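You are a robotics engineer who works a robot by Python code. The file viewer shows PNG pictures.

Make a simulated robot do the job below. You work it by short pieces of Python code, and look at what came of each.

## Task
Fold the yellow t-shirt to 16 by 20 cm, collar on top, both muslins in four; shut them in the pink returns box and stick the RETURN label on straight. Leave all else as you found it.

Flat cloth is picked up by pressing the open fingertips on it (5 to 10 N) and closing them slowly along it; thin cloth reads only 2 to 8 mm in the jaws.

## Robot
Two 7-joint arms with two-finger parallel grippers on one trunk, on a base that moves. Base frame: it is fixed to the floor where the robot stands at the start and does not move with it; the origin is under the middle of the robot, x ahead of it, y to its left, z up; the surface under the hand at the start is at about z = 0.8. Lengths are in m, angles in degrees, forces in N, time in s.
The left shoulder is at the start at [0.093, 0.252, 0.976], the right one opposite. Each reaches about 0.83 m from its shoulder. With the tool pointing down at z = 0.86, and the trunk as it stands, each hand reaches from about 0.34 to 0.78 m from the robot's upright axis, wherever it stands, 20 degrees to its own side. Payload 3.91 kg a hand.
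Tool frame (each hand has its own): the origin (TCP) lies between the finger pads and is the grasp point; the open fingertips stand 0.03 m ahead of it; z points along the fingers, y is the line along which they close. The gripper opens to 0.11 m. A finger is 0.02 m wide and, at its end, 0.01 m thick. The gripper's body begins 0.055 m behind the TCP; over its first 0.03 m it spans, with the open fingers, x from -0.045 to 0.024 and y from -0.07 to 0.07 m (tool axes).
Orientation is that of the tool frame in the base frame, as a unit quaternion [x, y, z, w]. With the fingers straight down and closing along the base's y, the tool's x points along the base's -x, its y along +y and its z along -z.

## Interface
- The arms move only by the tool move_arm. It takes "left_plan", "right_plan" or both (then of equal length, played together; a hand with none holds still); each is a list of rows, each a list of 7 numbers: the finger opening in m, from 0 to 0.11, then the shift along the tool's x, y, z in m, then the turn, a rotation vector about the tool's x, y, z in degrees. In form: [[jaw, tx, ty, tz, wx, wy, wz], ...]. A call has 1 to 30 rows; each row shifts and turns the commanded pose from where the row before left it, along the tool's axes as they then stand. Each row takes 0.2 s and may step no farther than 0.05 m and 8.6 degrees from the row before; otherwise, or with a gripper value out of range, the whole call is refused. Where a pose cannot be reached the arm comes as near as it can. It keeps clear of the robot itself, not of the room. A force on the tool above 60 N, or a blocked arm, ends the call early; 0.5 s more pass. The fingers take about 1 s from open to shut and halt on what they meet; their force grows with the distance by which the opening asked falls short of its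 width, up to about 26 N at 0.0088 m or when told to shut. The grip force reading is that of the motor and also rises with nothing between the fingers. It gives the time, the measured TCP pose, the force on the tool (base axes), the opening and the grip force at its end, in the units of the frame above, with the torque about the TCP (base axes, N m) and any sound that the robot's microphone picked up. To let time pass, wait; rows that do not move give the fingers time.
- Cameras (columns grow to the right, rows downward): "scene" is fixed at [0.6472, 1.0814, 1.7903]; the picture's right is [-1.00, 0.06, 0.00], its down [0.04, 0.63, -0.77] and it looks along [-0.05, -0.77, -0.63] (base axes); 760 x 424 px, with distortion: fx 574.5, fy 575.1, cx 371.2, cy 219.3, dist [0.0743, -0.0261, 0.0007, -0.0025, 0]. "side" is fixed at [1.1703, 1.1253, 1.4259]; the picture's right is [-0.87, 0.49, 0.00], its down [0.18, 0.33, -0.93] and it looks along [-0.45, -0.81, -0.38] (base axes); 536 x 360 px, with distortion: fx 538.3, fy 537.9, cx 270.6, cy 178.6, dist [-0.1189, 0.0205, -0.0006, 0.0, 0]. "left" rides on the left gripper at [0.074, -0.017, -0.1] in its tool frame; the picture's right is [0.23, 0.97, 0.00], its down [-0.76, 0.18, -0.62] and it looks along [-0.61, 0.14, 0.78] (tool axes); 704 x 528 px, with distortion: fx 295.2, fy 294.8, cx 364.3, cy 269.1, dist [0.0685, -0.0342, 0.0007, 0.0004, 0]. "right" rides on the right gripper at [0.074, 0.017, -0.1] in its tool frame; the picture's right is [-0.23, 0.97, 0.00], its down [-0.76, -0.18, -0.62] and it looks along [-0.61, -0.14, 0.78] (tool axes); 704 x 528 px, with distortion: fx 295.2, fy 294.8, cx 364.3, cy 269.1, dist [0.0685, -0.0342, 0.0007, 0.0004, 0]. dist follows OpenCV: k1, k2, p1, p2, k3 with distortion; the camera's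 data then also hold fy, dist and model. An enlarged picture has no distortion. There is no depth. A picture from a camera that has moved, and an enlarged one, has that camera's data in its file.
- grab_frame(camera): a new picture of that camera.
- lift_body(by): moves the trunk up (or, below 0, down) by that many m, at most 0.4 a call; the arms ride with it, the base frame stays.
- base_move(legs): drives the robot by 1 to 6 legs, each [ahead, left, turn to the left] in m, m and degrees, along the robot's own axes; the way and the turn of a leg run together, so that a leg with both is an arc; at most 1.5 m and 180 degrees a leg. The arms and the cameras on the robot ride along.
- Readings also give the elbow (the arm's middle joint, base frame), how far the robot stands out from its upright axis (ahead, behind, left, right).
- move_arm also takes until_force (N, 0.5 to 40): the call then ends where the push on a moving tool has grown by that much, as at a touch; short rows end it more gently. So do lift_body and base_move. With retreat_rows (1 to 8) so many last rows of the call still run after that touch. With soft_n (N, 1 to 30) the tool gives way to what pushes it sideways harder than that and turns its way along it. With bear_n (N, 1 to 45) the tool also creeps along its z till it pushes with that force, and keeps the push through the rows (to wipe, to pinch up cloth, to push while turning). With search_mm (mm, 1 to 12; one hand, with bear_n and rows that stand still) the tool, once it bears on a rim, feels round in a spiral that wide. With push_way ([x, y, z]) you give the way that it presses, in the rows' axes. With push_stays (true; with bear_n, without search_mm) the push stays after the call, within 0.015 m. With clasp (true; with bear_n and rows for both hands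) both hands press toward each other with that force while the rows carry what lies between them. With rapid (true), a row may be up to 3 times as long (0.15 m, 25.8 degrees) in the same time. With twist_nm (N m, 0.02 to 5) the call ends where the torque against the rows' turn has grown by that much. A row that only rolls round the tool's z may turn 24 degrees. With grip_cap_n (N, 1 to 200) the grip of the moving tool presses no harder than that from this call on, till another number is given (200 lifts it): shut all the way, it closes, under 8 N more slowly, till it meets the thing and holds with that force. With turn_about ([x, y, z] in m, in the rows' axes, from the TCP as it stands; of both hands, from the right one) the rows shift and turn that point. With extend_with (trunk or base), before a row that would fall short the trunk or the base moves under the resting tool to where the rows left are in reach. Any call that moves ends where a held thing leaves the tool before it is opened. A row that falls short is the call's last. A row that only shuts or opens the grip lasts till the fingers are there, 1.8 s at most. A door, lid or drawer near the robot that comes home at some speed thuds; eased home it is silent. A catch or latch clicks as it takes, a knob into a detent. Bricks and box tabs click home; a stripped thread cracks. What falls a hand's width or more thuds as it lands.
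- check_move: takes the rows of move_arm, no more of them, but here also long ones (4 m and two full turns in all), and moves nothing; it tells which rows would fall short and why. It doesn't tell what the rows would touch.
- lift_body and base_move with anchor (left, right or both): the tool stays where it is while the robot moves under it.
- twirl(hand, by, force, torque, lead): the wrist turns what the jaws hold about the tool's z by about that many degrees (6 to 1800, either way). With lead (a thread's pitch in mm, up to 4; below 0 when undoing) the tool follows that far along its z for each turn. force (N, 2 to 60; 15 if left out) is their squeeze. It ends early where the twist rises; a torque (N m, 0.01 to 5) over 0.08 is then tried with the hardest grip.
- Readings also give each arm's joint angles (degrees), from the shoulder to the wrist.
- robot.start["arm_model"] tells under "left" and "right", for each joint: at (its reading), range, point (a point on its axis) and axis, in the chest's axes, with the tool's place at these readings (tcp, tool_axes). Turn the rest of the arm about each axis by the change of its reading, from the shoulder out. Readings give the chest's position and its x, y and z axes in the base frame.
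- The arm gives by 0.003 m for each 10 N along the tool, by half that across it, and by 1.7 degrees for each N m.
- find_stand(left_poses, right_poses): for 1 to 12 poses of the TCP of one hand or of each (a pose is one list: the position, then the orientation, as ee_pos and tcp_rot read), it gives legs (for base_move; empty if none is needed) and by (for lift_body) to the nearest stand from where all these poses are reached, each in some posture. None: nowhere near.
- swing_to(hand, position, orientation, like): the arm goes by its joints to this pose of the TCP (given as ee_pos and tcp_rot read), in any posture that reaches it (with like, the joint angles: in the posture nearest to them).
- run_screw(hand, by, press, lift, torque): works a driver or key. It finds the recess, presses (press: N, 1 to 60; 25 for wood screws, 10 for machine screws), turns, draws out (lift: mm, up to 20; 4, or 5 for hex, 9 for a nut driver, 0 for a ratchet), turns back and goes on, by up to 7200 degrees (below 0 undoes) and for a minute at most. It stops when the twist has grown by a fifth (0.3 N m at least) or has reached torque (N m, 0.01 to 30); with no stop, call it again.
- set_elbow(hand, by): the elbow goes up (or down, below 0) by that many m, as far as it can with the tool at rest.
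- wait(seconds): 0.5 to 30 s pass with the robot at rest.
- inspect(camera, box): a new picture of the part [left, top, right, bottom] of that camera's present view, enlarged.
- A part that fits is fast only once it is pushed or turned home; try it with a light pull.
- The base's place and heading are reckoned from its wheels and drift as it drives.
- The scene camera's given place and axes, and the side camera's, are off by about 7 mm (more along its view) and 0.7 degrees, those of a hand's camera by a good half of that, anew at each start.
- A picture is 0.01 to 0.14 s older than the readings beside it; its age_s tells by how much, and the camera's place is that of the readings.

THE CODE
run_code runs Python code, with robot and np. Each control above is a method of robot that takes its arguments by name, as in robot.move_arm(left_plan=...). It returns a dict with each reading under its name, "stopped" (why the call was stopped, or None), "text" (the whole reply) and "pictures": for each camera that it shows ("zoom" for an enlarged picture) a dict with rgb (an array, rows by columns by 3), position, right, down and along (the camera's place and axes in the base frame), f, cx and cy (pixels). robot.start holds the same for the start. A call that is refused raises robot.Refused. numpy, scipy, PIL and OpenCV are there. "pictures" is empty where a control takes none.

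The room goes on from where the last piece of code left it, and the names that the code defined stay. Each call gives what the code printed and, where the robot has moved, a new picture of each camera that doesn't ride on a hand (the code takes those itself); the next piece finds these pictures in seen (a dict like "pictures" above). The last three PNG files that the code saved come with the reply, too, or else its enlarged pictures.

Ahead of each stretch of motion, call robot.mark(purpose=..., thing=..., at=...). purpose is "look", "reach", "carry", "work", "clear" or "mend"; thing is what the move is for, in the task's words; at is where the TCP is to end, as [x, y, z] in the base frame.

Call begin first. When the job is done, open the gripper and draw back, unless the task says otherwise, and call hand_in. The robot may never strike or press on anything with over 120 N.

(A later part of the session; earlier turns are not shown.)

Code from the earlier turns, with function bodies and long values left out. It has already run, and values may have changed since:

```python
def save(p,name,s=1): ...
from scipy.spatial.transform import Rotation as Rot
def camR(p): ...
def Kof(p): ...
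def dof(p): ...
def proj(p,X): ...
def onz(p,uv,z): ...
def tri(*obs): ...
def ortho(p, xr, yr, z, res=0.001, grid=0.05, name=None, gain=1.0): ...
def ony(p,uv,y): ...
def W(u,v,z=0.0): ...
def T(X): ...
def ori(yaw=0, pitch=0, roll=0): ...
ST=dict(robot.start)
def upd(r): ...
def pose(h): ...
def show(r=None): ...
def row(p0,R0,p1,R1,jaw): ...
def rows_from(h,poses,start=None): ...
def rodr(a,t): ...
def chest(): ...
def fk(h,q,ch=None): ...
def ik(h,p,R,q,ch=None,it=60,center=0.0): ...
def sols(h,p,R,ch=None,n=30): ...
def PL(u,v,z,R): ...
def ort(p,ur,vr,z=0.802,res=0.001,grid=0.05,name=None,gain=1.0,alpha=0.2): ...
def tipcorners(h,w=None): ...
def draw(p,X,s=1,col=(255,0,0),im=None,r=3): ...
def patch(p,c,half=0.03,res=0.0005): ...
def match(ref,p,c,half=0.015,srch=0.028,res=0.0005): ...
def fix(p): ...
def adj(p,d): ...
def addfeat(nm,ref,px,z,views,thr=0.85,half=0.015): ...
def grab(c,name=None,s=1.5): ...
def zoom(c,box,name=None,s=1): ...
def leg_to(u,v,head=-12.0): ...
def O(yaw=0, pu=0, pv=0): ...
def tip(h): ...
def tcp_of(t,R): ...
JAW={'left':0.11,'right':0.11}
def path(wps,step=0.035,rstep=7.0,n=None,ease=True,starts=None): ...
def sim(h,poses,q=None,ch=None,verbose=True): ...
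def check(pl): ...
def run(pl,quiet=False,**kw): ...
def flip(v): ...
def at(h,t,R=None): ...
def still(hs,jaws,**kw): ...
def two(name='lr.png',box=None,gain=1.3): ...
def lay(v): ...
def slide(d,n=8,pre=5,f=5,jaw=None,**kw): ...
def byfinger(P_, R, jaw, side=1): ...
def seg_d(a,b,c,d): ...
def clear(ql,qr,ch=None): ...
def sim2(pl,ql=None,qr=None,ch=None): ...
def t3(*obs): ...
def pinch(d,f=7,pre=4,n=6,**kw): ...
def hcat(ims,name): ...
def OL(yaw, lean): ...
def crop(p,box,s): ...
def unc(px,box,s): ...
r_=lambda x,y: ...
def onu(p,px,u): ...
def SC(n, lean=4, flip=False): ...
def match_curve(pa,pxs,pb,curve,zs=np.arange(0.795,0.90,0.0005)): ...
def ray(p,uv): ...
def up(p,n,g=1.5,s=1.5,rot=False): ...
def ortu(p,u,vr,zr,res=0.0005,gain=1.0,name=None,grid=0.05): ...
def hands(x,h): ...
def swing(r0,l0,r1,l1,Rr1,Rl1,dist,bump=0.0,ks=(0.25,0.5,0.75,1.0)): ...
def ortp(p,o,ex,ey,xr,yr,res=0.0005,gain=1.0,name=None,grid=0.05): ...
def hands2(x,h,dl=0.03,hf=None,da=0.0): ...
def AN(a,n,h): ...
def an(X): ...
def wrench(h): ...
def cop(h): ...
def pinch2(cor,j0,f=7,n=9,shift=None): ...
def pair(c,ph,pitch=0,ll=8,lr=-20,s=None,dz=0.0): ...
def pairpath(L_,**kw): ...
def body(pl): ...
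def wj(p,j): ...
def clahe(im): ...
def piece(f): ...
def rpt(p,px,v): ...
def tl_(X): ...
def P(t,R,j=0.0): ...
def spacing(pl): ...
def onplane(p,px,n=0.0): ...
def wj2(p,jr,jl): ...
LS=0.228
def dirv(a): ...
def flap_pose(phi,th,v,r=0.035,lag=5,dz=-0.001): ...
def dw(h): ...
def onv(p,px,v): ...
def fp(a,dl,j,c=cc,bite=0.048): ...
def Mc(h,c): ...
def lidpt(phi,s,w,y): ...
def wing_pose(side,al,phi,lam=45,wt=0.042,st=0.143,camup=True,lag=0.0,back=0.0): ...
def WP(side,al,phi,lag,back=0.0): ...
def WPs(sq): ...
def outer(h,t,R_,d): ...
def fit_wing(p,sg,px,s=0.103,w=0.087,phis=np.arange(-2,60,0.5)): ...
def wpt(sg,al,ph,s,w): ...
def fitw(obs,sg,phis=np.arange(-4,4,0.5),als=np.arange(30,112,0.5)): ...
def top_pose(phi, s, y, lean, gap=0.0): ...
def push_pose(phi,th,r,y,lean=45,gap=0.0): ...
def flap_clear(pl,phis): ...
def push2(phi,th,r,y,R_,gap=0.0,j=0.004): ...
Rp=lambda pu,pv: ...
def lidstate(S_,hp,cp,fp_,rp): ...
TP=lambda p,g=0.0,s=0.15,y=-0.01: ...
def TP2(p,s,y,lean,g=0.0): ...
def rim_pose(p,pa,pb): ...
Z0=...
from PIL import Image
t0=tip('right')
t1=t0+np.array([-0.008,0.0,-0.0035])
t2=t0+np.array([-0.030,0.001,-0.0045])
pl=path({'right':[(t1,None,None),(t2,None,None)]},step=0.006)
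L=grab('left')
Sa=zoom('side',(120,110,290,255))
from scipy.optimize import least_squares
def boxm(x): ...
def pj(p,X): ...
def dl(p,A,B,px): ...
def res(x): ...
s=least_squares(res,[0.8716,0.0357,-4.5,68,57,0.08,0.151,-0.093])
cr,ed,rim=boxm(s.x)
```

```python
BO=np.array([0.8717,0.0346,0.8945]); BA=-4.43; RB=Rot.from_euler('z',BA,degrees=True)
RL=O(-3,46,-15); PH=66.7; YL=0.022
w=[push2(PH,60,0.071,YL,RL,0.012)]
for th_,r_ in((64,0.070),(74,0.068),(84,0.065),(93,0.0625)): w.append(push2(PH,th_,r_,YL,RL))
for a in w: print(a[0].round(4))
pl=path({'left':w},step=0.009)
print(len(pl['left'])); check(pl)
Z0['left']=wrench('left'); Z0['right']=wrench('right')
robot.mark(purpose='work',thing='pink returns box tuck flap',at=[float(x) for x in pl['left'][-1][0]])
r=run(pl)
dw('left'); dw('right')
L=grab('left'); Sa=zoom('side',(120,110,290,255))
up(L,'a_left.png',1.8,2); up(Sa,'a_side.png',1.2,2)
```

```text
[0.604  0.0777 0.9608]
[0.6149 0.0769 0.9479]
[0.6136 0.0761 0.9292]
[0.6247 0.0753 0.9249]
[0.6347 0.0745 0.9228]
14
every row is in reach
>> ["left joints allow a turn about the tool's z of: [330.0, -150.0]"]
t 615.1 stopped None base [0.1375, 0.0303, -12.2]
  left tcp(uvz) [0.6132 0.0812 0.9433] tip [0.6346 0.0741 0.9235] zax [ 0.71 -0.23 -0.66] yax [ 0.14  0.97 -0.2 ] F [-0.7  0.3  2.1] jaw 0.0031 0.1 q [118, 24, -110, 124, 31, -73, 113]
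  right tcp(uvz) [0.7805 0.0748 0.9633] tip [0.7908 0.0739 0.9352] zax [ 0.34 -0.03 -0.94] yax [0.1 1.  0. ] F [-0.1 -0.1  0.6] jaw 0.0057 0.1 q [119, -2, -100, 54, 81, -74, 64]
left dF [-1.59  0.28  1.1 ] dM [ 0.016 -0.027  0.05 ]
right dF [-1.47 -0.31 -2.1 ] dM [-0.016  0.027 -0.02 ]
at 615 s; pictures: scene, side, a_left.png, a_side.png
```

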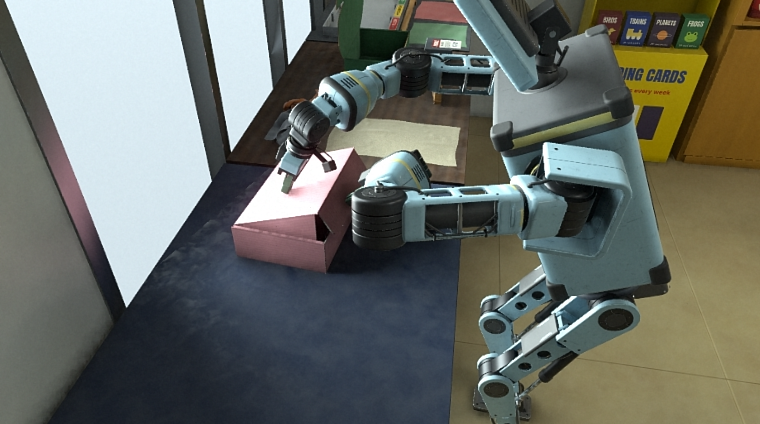

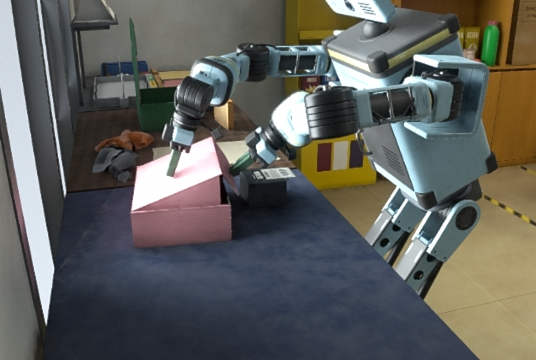

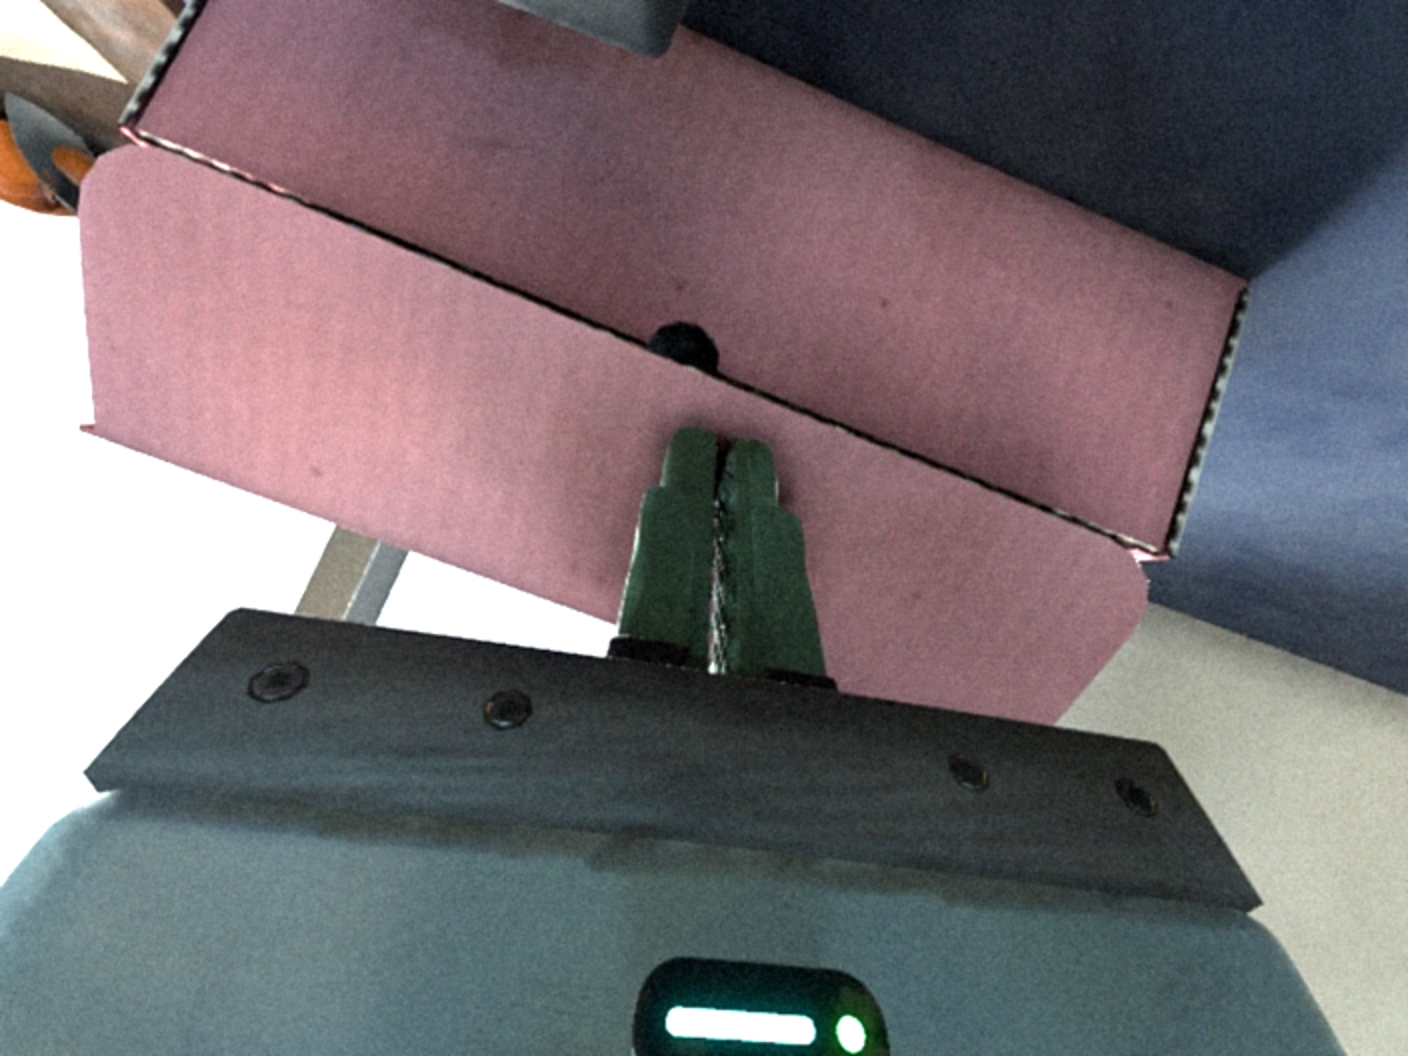

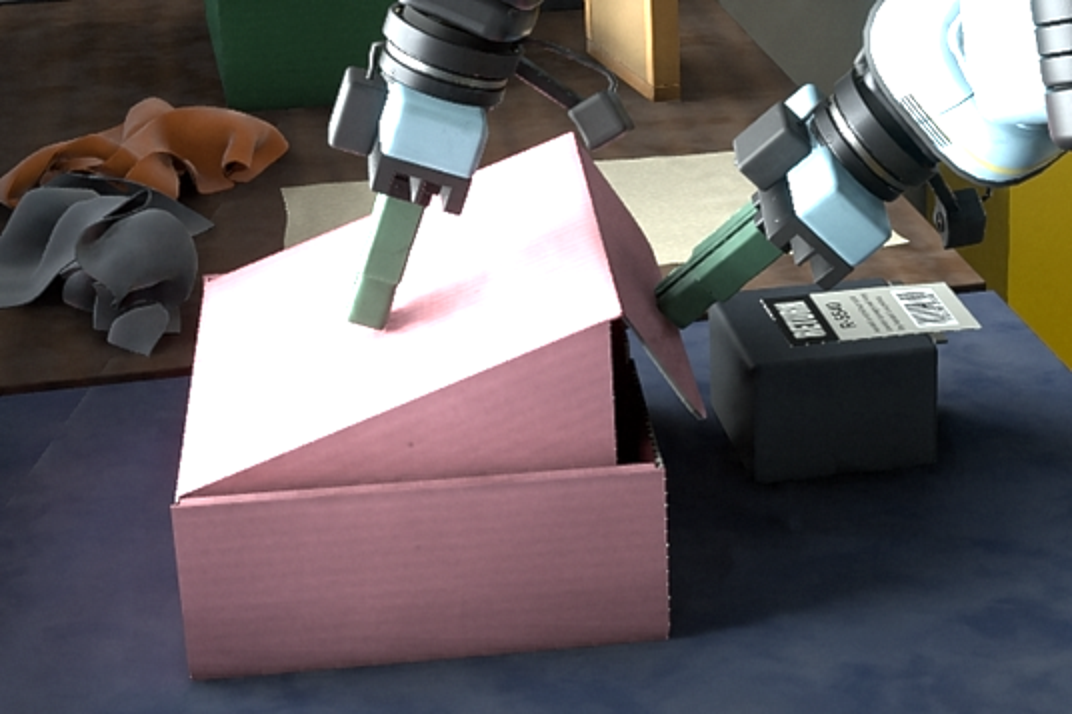

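```python
H,ph,th=lidstate(Sa,(175,503),(622,317),(704,417),(664,467))
def fitbox(L,x0,cl=None,crr=None,edge=(),rl=None,rr=None,bl=None,crline=(),rimline=()):
    def res(x):
        cr,ed,rim=boxm(x); o=[]
        if cl: o+=list(pj(L,cr(0.1484))-np.array(cl)/2)
        if crr: o+=list(pj(L,cr(-0.1484))-np.array(crr)/2)
        for px in edge: o.append(dl(L,ed(-0.15),ed(0.15),np.array(px)/2))
        for px in crline: o.append(dl(L,cr(-0.15),cr(0.15),np.array(px)/2))
        for px in rimline: o.append(dl(L,rim(-0.15),rim(0.15),np.array(px)/2))
        if rl: o+=list(pj(L,rim(0.1585))-np.array(rl)/2)
        if rr: o+=list(pj(L,rim(-0.1585))-np.array(rr)/2)
        if bl: o+=list(pj(L,rim(0.1585,-0.0938))-np.array(bl)/2)
        o.append((x[5]-0.08)/0.0005); return o
    s=least_squares(res,x0); print('hinge u,v, yaw, phi, theta, fl',s.x.round(4),np.round(s.fun,1)); return s.x
X=fitbox(L,[0.885,0.035,-4.5,71,76,0.08],crr=(83,428),edge=((160,148),(640,345),(1120,543)),rl=(1172,555),rr=(122,126),bl=(1248,287),crline=((610,622),))
print({k:v for k,v in ST.items() if 'chest' in k or 'trunk' in k or 'stands' in k or 'ahead' in k})
```

```text
hinge [0.893  0.19   0.8988] crease [0.6766 0.19   0.9678] flap end [0.6362 0.186  0.9083] rim [0.6599 0.198  0.8895] phi 72.3 theta 73.5
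hinge u,v, yaw, phi, theta, fl [ 8.83400e-01  3.03000e-02 -5.62760e+00  7.00746e+01  7.91609e+01
  8.00000e-02] [-2.3  0.1  0.3 -1.   0.7  0.4 -1.2  0.4  1.8  0.8  1.3  0.2 -0. ]
{'trunk travel left (down, up)': [-0.416, 0.098], 'stands out': [0.68, 0.28, 0.43, 0.31], 'chest position': [0.1759, 0.0202, 1.1623], 'chest axes': [[0.8849, -0.1924, -0.4242], [0.2124, 0.9772, 0.0], [0.4145, -0.0901, 0.9056]]}
at 615 s; pictures: none, as the robot has not moved
```

```python
BO=np.array([0.8834,0.0303,0.8945]); BA=-5.6; RB=Rot.from_euler('z',BA,degrees=True)
RH=O(-3,25,0)
th_=np.array([0.912,0.012,0.880])
pl=path({'right':[((0.83,0.055,0.945),None,0.05),((0.895,0.02,0.918),RH,0.10),(th_,RH,0.10)]},step=0.03)
print(len(pl['right'])); check(pl)
pr=[float(x) for x in tcp_of(th_,RH)]+[float(x) for x in RH.as_quat()]
pL=[float(x) for x in pose('left')[0]]+[float(x) for x in pose('left')[1].as_quat()]
r=robot.find_stand(left_poses=[pL],right_poses=[pr]); print(r['text'])
```

```text
8
right hand would fall short: row 5, 6, 7, 8 (row 5: the arm is stretched; short by 0.018 m and 1.0 degrees; no clear posture reaches the last pose from here; it does with the base 0.1 m ahead and 0.0 to the left; with extend_with the robot looks for a place from which the rows are in reach)
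legs: [[0.15, 0.075, 0.0]]
by: 0.0
at 615 s; pictures: scene, side
```

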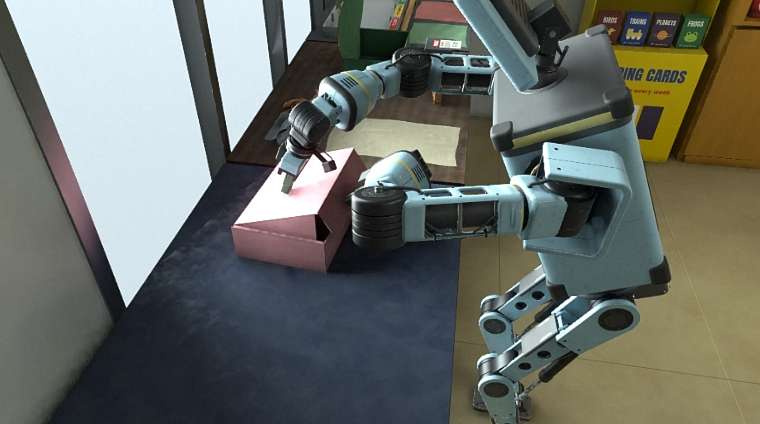

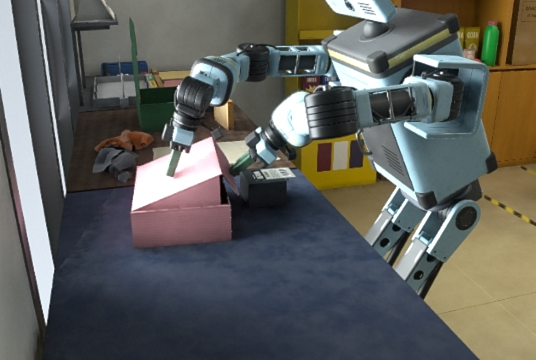

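```python
_,_,pts,_=fk('right',np.array(ST['right_joint angles'],float)); print('right pts',np.array([T(p) for p in pts]).round(3))
_,_,ptl,_=fk('left',np.array(ST['left_joint angles'],float)); print('left pts',np.array([T(p) for p in ptl]).round(3))
for k,(p,R_,j) in enumerate(pl['right']):
    q,e,mg,pp=ik('right',p,R_,ST['right_joint angles']); print(k+1,T(p+R_.apply([0,0,.03])).round(3),round(e,4),q.round())
Z=zoom('scene',(420,230,620,424)); up(Z,'a_z.png',1.6,2)
Z2=zoom('side',(300,150,500,330)); up(Z2,'a_z2.png',1.6,2)
print(rpt(seen['scene'],(478,325),0.15).round(3), rpt(seen['scene'],(472,400),0.25).round(3))
```

```text
right pts [[ 0.185 -0.126  1.154]
 [ 0.185 -0.196  1.154]
 [ 0.284 -0.192  1.16 ]
 [ 0.516 -0.154  1.169]
 [ 0.596 -0.09   1.163]
 [ 0.715  0.08   1.141]
 [ 0.734  0.079  1.089]]
left pts [[0.187 0.238 1.154]
 [0.187 0.308 1.154]
 [0.278 0.349 1.159]
 [0.502 0.419 1.162]
 [0.515 0.322 1.129]
 [0.478 0.125 1.068]
 [0.517 0.112 1.032]]
1 [0.801 0.069 0.939] 0.0 [ 119.   -3. -100.   50.   81.  -74.   61.]
2 [0.82  0.06  0.944] 0.0 [118.  -5. -99.  43.  82. -74.  56.]
3 [0.842 0.049 0.944] 0.0 [117.  -8. -99.  34.  83. -72.  49.]
4 [0.865 0.036 0.937] 0.0 [115. -12. -98.  20.  84. -69.  39.]
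5 [0.885 0.025 0.926] 0.0114 [ 114.  -10. -100.   23.   85.  -65.   39.]
6 [0.9   0.018 0.912] 0.02 [112. -10. -99.  20.  84. -63.  36.]
7 [0.909 0.013 0.892] 0.0299 [ 110.   -9. -100.   20.   84.  -61.   36.]
8 [0.912 0.012 0.88 ] 0.0347 [ 109.   -9. -100.   20.   84.  -60.   36.]
[0.273 0.15  0.598] [0.267 0.25  0.406]
at 615 s; pictures: a_z.png, a_z2.png
```

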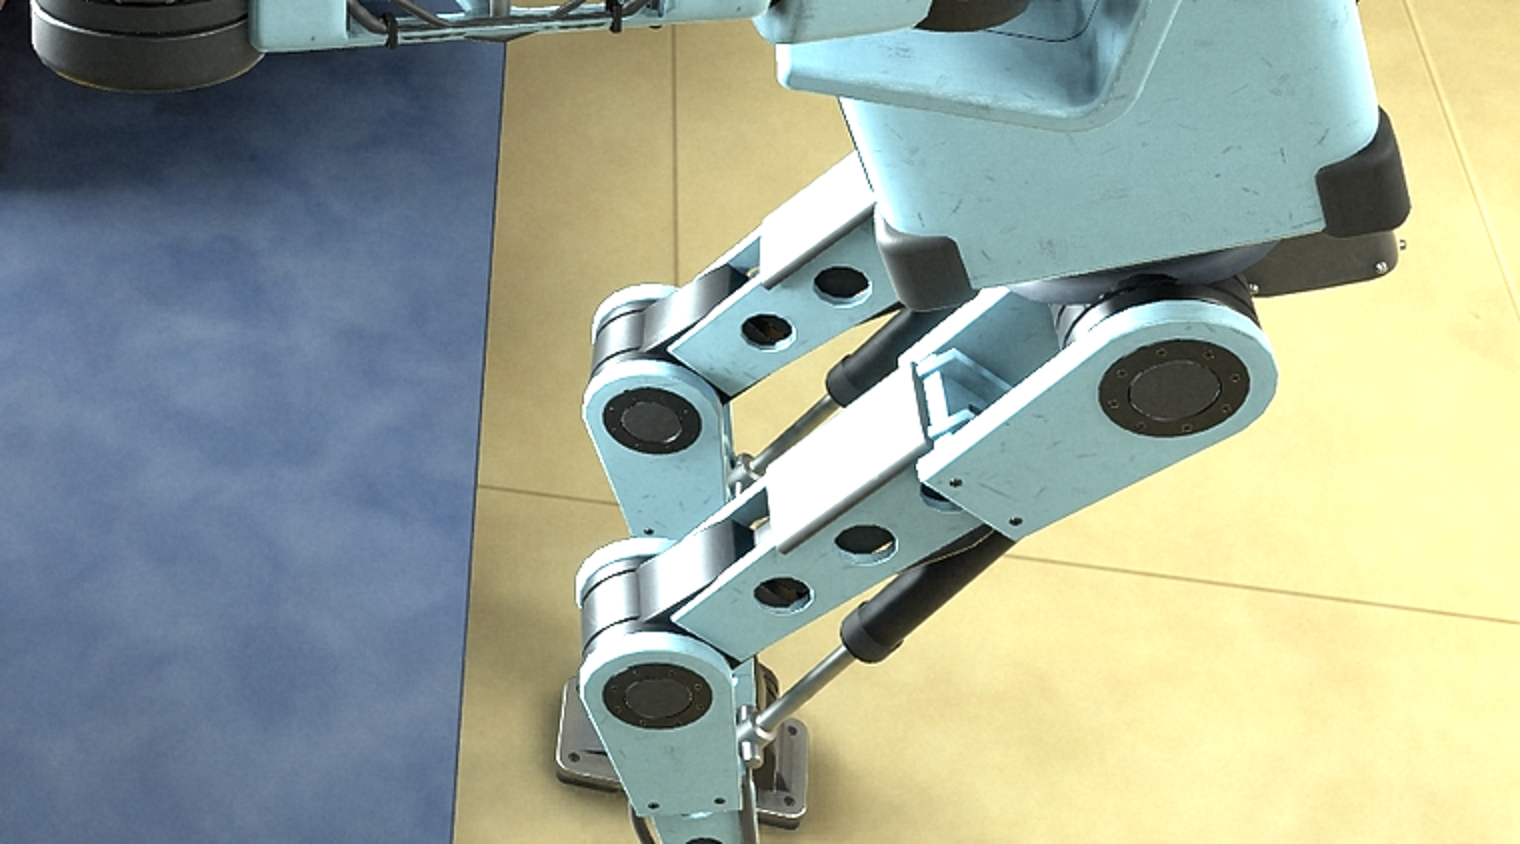

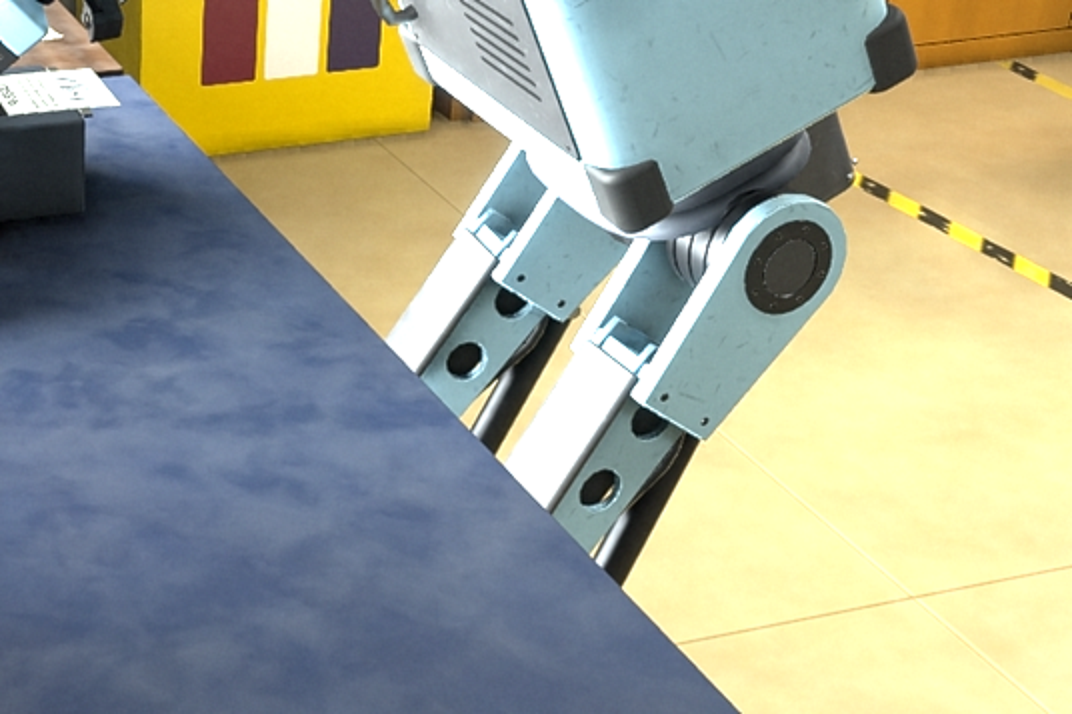

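```python
robot.mark(purpose='reach',thing='pink returns box rear wall',at=[float(x) for x in tcp_of(th_,RH)])
r=upd(robot.base_move(legs=[[0.043,0.015,0.0]],anchor='left')); print(r['stopped']); show()
RH=O(-3,26,0)
pl=path({'right':[((0.875,0.045,0.937),None,0.06),((0.905,0.012,0.912),RH,0.10)]},step=0.03)
print(len(pl['right'])); c=check(pl)
if 'every row' in c['text']:
    r=run(pl)
Rr=grab('right'); L=grab('left'); Sa=zoom('side',(110,110,280,255))
up(Rr,'a_right.png',0.9,2); up(Sa,'a_side.png',1.2,2)
```

```text
None
t 616.9 stopped None base [0.179, 0.0354, -12.6]
  left tcp(uvz) [0.6113 0.081  0.9437] tip [0.6328 0.074  0.9239] zax [ 0.71 -0.23 -0.66] yax [ 0.14  0.97 -0.19] F [-0.   0.5  2.1] jaw 0.0031 0.3 q [117, 21, -109, 130, 30, -81, 118]
  right tcp(uvz) [0.8215 0.0889 0.9638] tip [0.8318 0.088  0.9357] zax [ 0.34 -0.03 -0.94] yax [0.1 1.  0. ] F [-0.   0.1  0.5] jaw 0.0057 0.2 q [119, -2, -100, 54, 81, -74, 64]
6
every row is in reach
>> ["right joints allow a turn about the tool's z of: [120.0, -220.0]"]
t 618.5 stopped None base [0.1792, 0.0354, -12.6]
  left tcp(uvz) [0.6115 0.0811 0.9438] tip [0.6329 0.0741 0.924 ] zax [ 0.71 -0.23 -0.66] yax [ 0.14  0.97 -0.2 ] F [0.2 0.5 1.2] jaw 0.0031 0.1 q [117, 21, -109, 130, 30, -81, 118]
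  right tcp(uvz) [0.8917 0.0128 0.9384] tip [0.905  0.0129 0.9115] zax [ 0.44  0.   -0.9 ] yax [0.04 1.   0.03] F [-0.3 -0.1  0.7] jaw 0.1001 0.1 q [114, 2, -99, 45, 77, -64, 50]
at 618 s; pictures: scene, side, a_right.png, a_side.png
```

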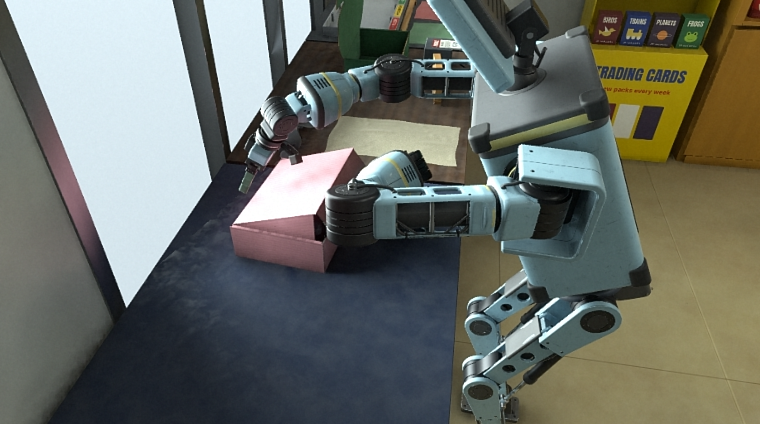

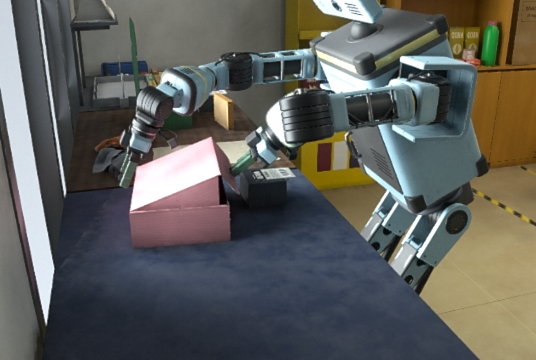

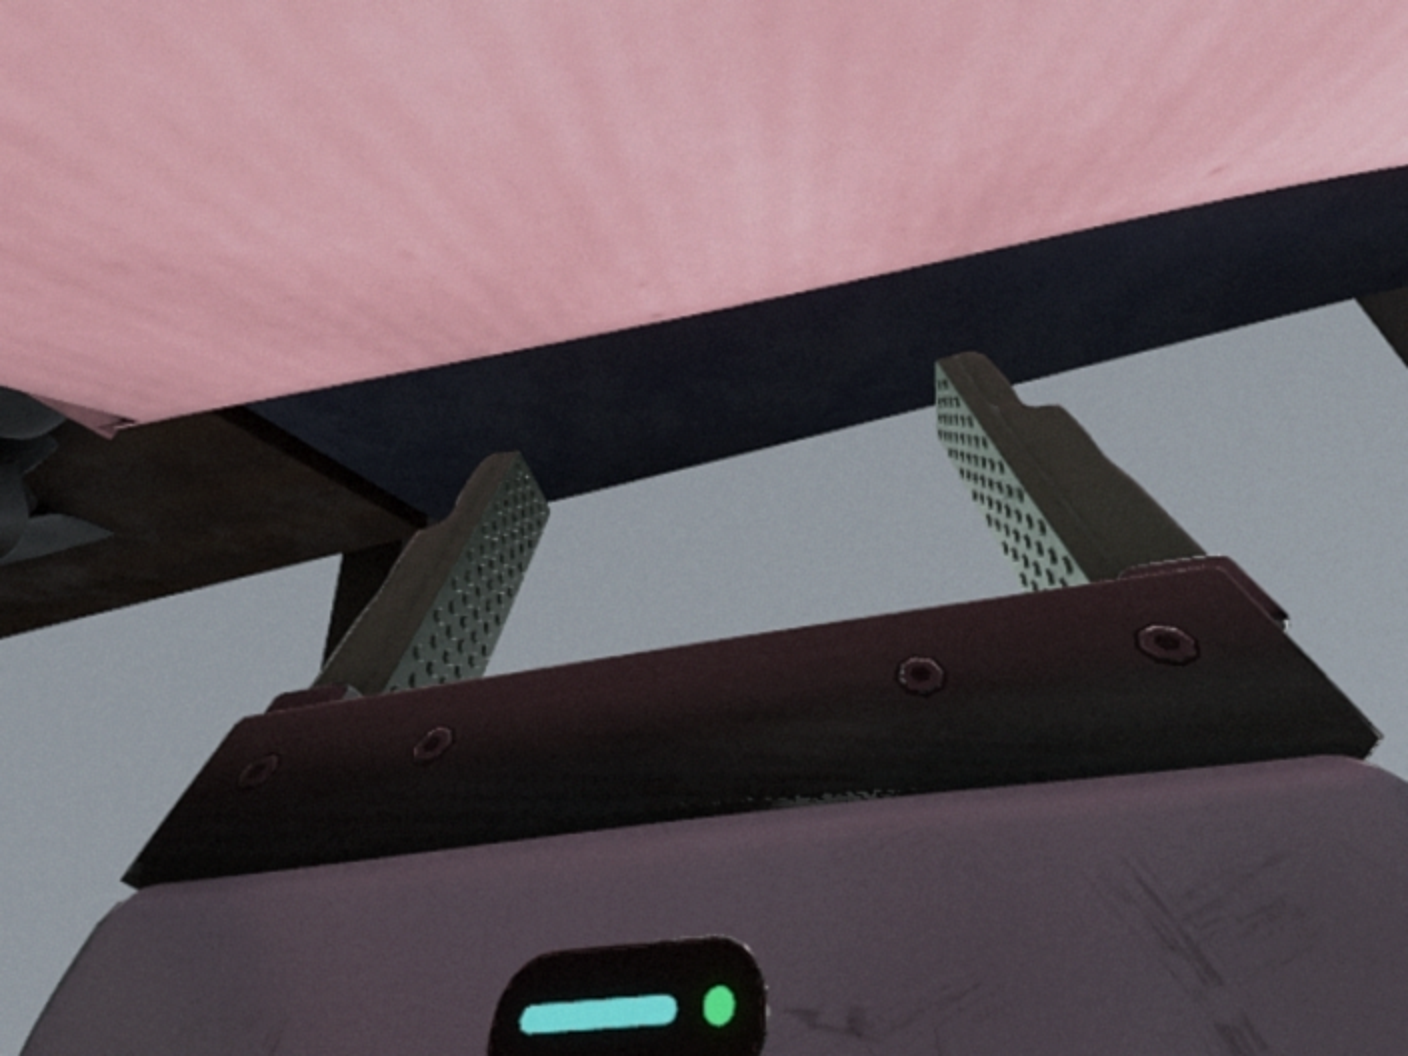

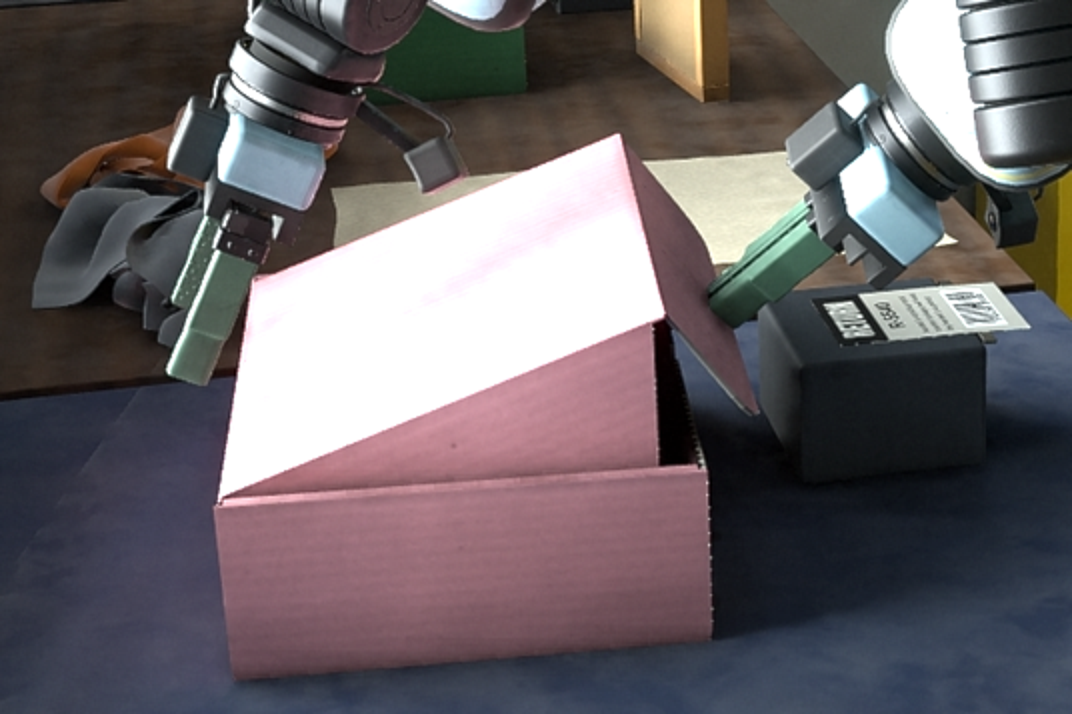

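```python
for px in((135,424),(700,302),(1400,166)): print(T(onz(Rr,np.array(px)/2,0.896)).round(4))
up(L,'a_left.png',1.8,2)
def lowest_rear(h):
    p,R_=pose(h); j=JAW[h]
    return [T(p+R_.apply([0.01,y,0.03])).round(4) for y in(-j/2-0.005,j/2+0.005)]
print(lowest_rear('right'))
```

```text
[ 0.8639 -0.1126  0.896 ]
[0.8753 0.0171 0.896 ]
[0.8932 0.155  0.896 ]
[array([ 0.8937, -0.0415,  0.9056]), array([0.8985, 0.0683, 0.9085])]
at 618 s; pictures: a_left.png
```

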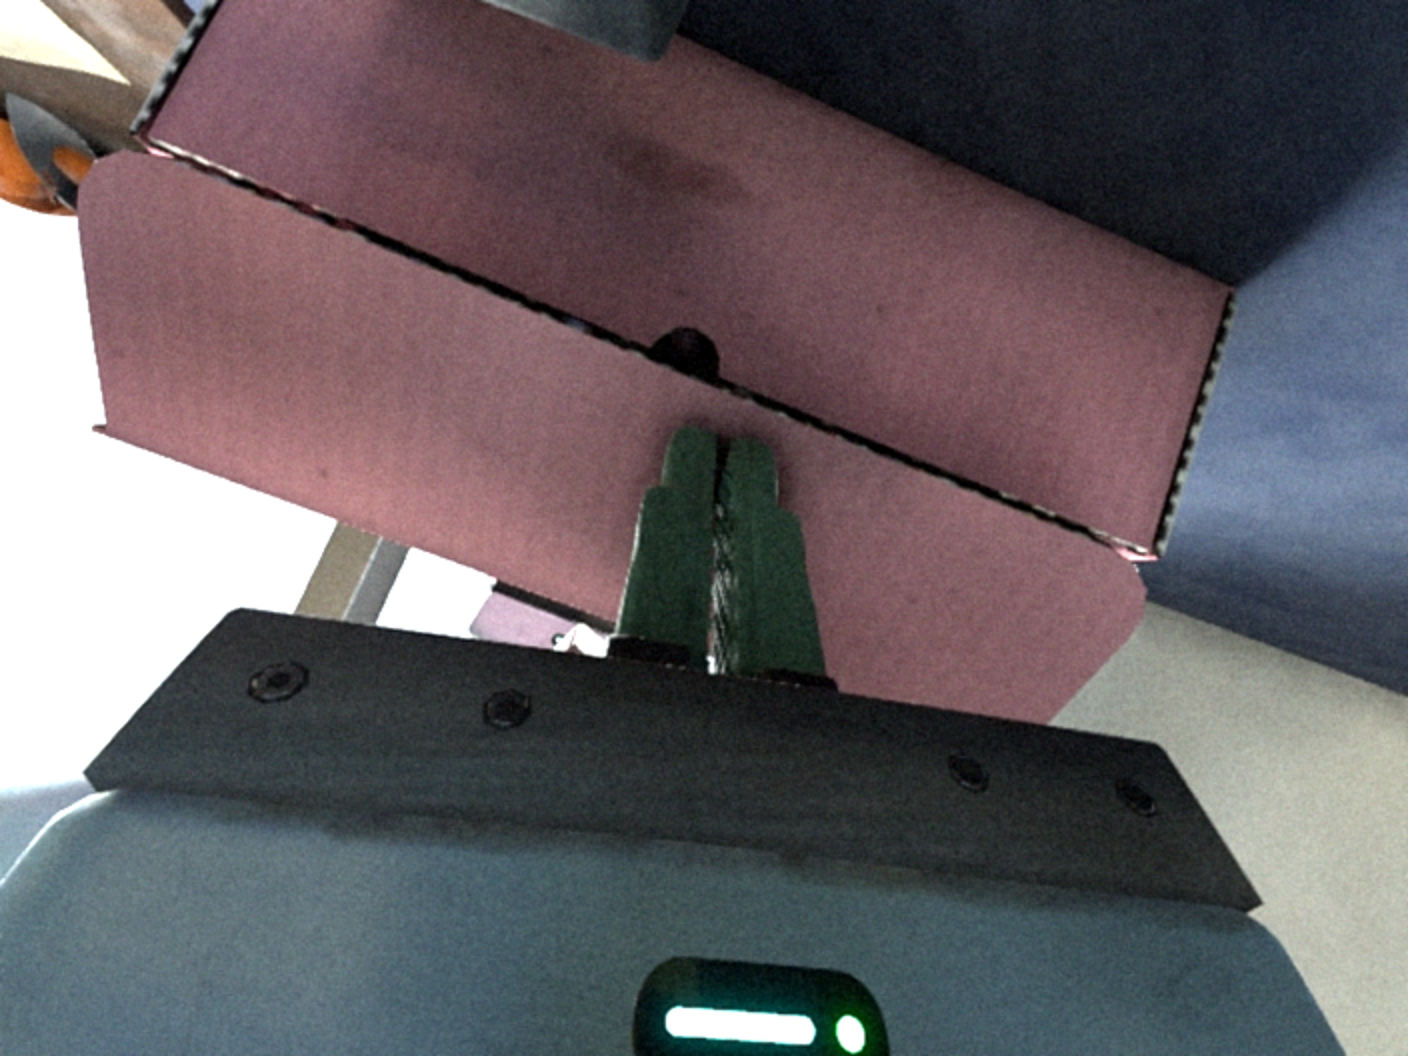

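```python
RH=O(-1,25,0)
tl=tip('left')
pl=path({'right':[((0.905,0.012,0.890),None,None),((0.900,0.012,0.880),None,None),((0.889,0.012,0.879),RH,None)],
         'left':[(tl,None,None),(tl,None,None),(tl+np.array([0,0,0.003]),None,None)]},step=0.007)
print(len(pl['right'])); c=check(pl)
robot.mark(purpose='work',thing='pink returns box',at=[float(x) for x in pl['right'][-1][0]])
if 'every row' in c['text']:
    r=run(pl,until_force=12)
Rr=grab('right'); L=grab('left'); Sa=zoom('side',(110,110,280,255))
up(Rr,'a_right.png',0.9,1); up(L,'a_left.png',1.8,2); up(Sa,'a_side.png',1.2,2)
```

```text
8
every row is in reach
>> ["left joints allow a turn about the tool's z of: [150.0, -140.0]", "right joints allow a turn about the tool's z of: [120.0, -220.0]"]
t 620.7 stopped None base [0.1792, 0.0354, -12.6]
  left tcp(uvz) [0.6112 0.081  0.9464] tip [0.6326 0.0741 0.9266] zax [ 0.71 -0.23 -0.66] yax [ 0.14  0.97 -0.2 ] F [-1.  -0.   1.8] jaw 0.0031 0.1 q [117, 21, -109, 130, 31, -81, 118]
  right tcp(uvz) [0.8792 0.0106 0.9089] tip [0.8919 0.0107 0.8817] zax [ 0.42  0.   -0.91] yax [0.03 1.   0.02] F [ 3.7 -1.   5.2] jaw 0.0998 0.1 q [112, 4, -102, 48, 77, -62, 52]
at 621 s; pictures: scene, side, a_right.png, a_left.png, a_side.png
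```

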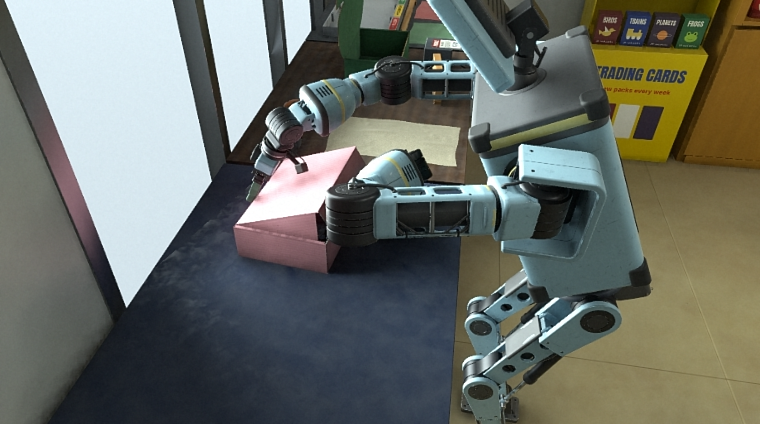

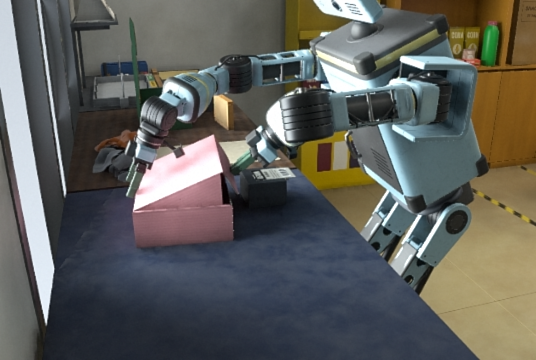

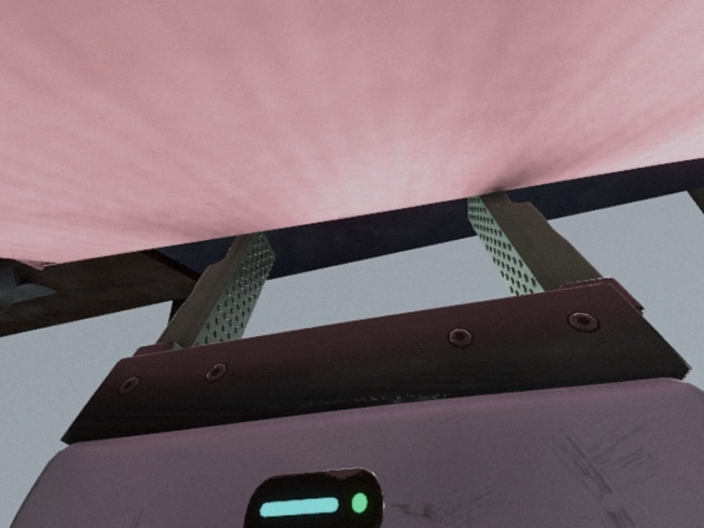

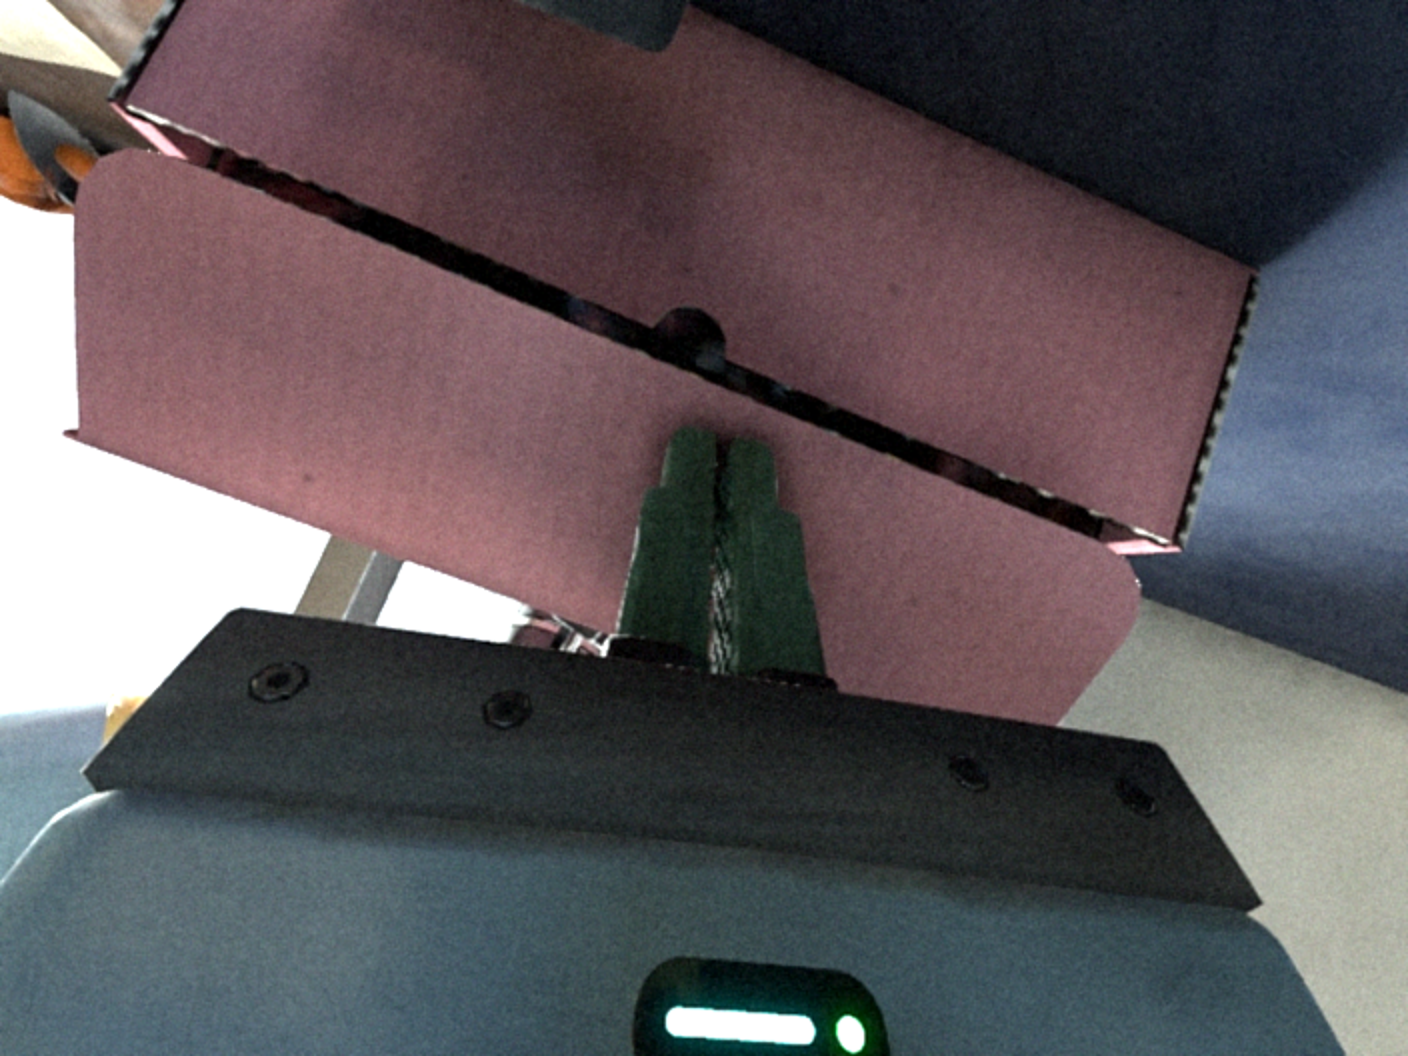

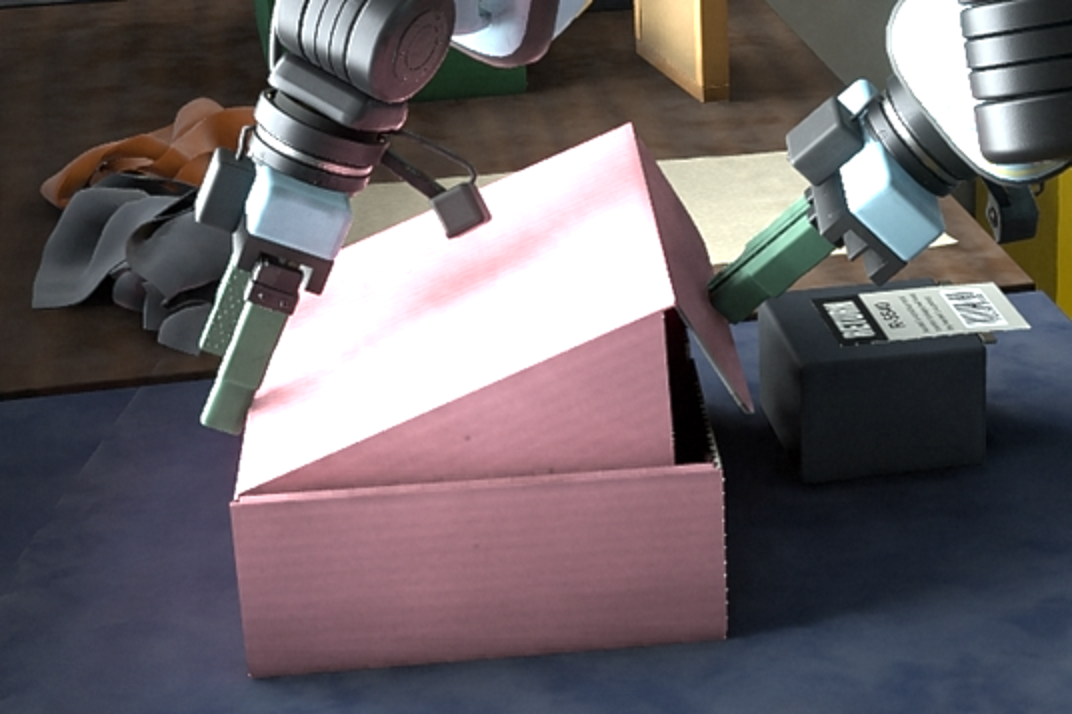

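```python
lidstate(zoom('side',(110,110,280,255)),(232,503),(675,306),(752,412),(720,466))
X=fitbox(L,[0.88,0.035,-4.5,70,82,0.08],crr=(65,433),edge=((160,152),(640,352),(1100,545)),rl=(1182,548),rr=(110,100),bl=(1256,270),crline=((590,620),))
cr,ed,rim=boxm(X); print('crease',cr(0.02).round(4),'edge',ed(0.02).round(4),'rim',rim(0.02).round(4))
BO=np.array([X[0],X[1],0.8945]); BA=X[2]; RB=Rot.from_euler('z',BA,degrees=True)
RL=pose('left')[1]
for r_ in(0.05,0.055,0.06): print(r_,push2(X[3],X[4],r_,0.022,RL)[0].round(4))
print(tip('left').round(4))
```

```text
hinge [0.8898 0.19   0.8982] crease [0.6746 0.19   0.9733] flap end [0.6368 0.186  0.911 ] rim [0.6565 0.198  0.8895] phi 70.8 theta 77.9
hinge u,v, yaw, phi, theta, fl [ 8.76900e-01  2.85000e-02 -5.98680e+00  6.87130e+01  7.94131e+01
  8.00000e-02] [-2.3 -1.2 -0.4 -0.9  1.5 -1.1 -1.5 -1.1  1.6  1.4  2.2  2.1  0. ]
crease [0.6677 0.0706 0.9773] edge [0.6257 0.075  0.9093] rim [0.6492 0.0725 0.893 ]
0.05 [0.6335 0.0755 0.9318]
0.055 [0.6309 0.0757 0.9275]
0.06 [0.6282 0.076  0.9233]
[0.6326 0.0741 0.9266]
at 621 s; pictures: 1023_zoom.png
```

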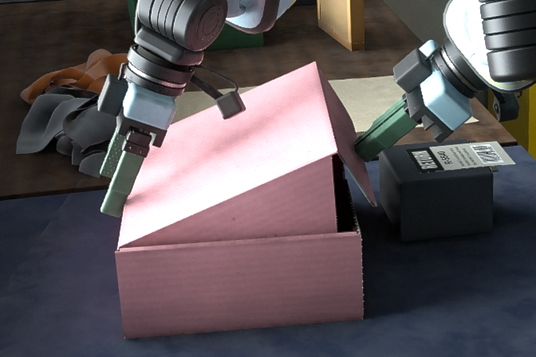

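```python
tl=tip('left'); tr=tip('right')
pl=path({'right':[(tr+np.array([-0.026,0.001,0.001]),None,None)],
         'left':[(tl+np.array([0,-0.001,0.0035]),None,None)]},step=0.005)
print(len(pl['right'])); c=check(pl)
robot.mark(purpose='work',thing='pink returns box tuck flap',at=[float(x) for x in pl['right'][-1][0]])
if 'every row' in c['text']:
    r=run(pl,until_force=12)
Rr=grab('right'); L=grab('left'); Sa=zoom('side',(110,110,280,255))
up(L,'a_left.png',1.8,2); up(Sa,'a_side.png',1.2,2)
```

```text
7
every row is in reach
>> ["left joints allow a turn about the tool's z of: [150.0, -140.0]", "right joints allow a turn about the tool's z of: [120.0, -230.0]"]
t 622.7 stopped None base [0.1792, 0.0354, -12.6]
  left tcp(uvz) [0.6107 0.0806 0.9498] tip [0.632  0.0736 0.9299] zax [ 0.71 -0.23 -0.66] yax [ 0.14  0.97 -0.2 ] F [-2.4  0.1  1.2] jaw 0.0031 0.2 q [118, 21, -109, 130, 31, -82, 118]
  right tcp(uvz) [0.8539 0.0116 0.9109] tip [0.8667 0.0116 0.8838] zax [ 0.43  0.   -0.9 ] yax [0.03 1.   0.02] F [ 5.8 -0.6  5. ] jaw 0.1001 0.1 q [114, 9, -102, 60, 74, -64, 60]
at 623 s; pictures: scene, side, a_left.png, a_side.png
```

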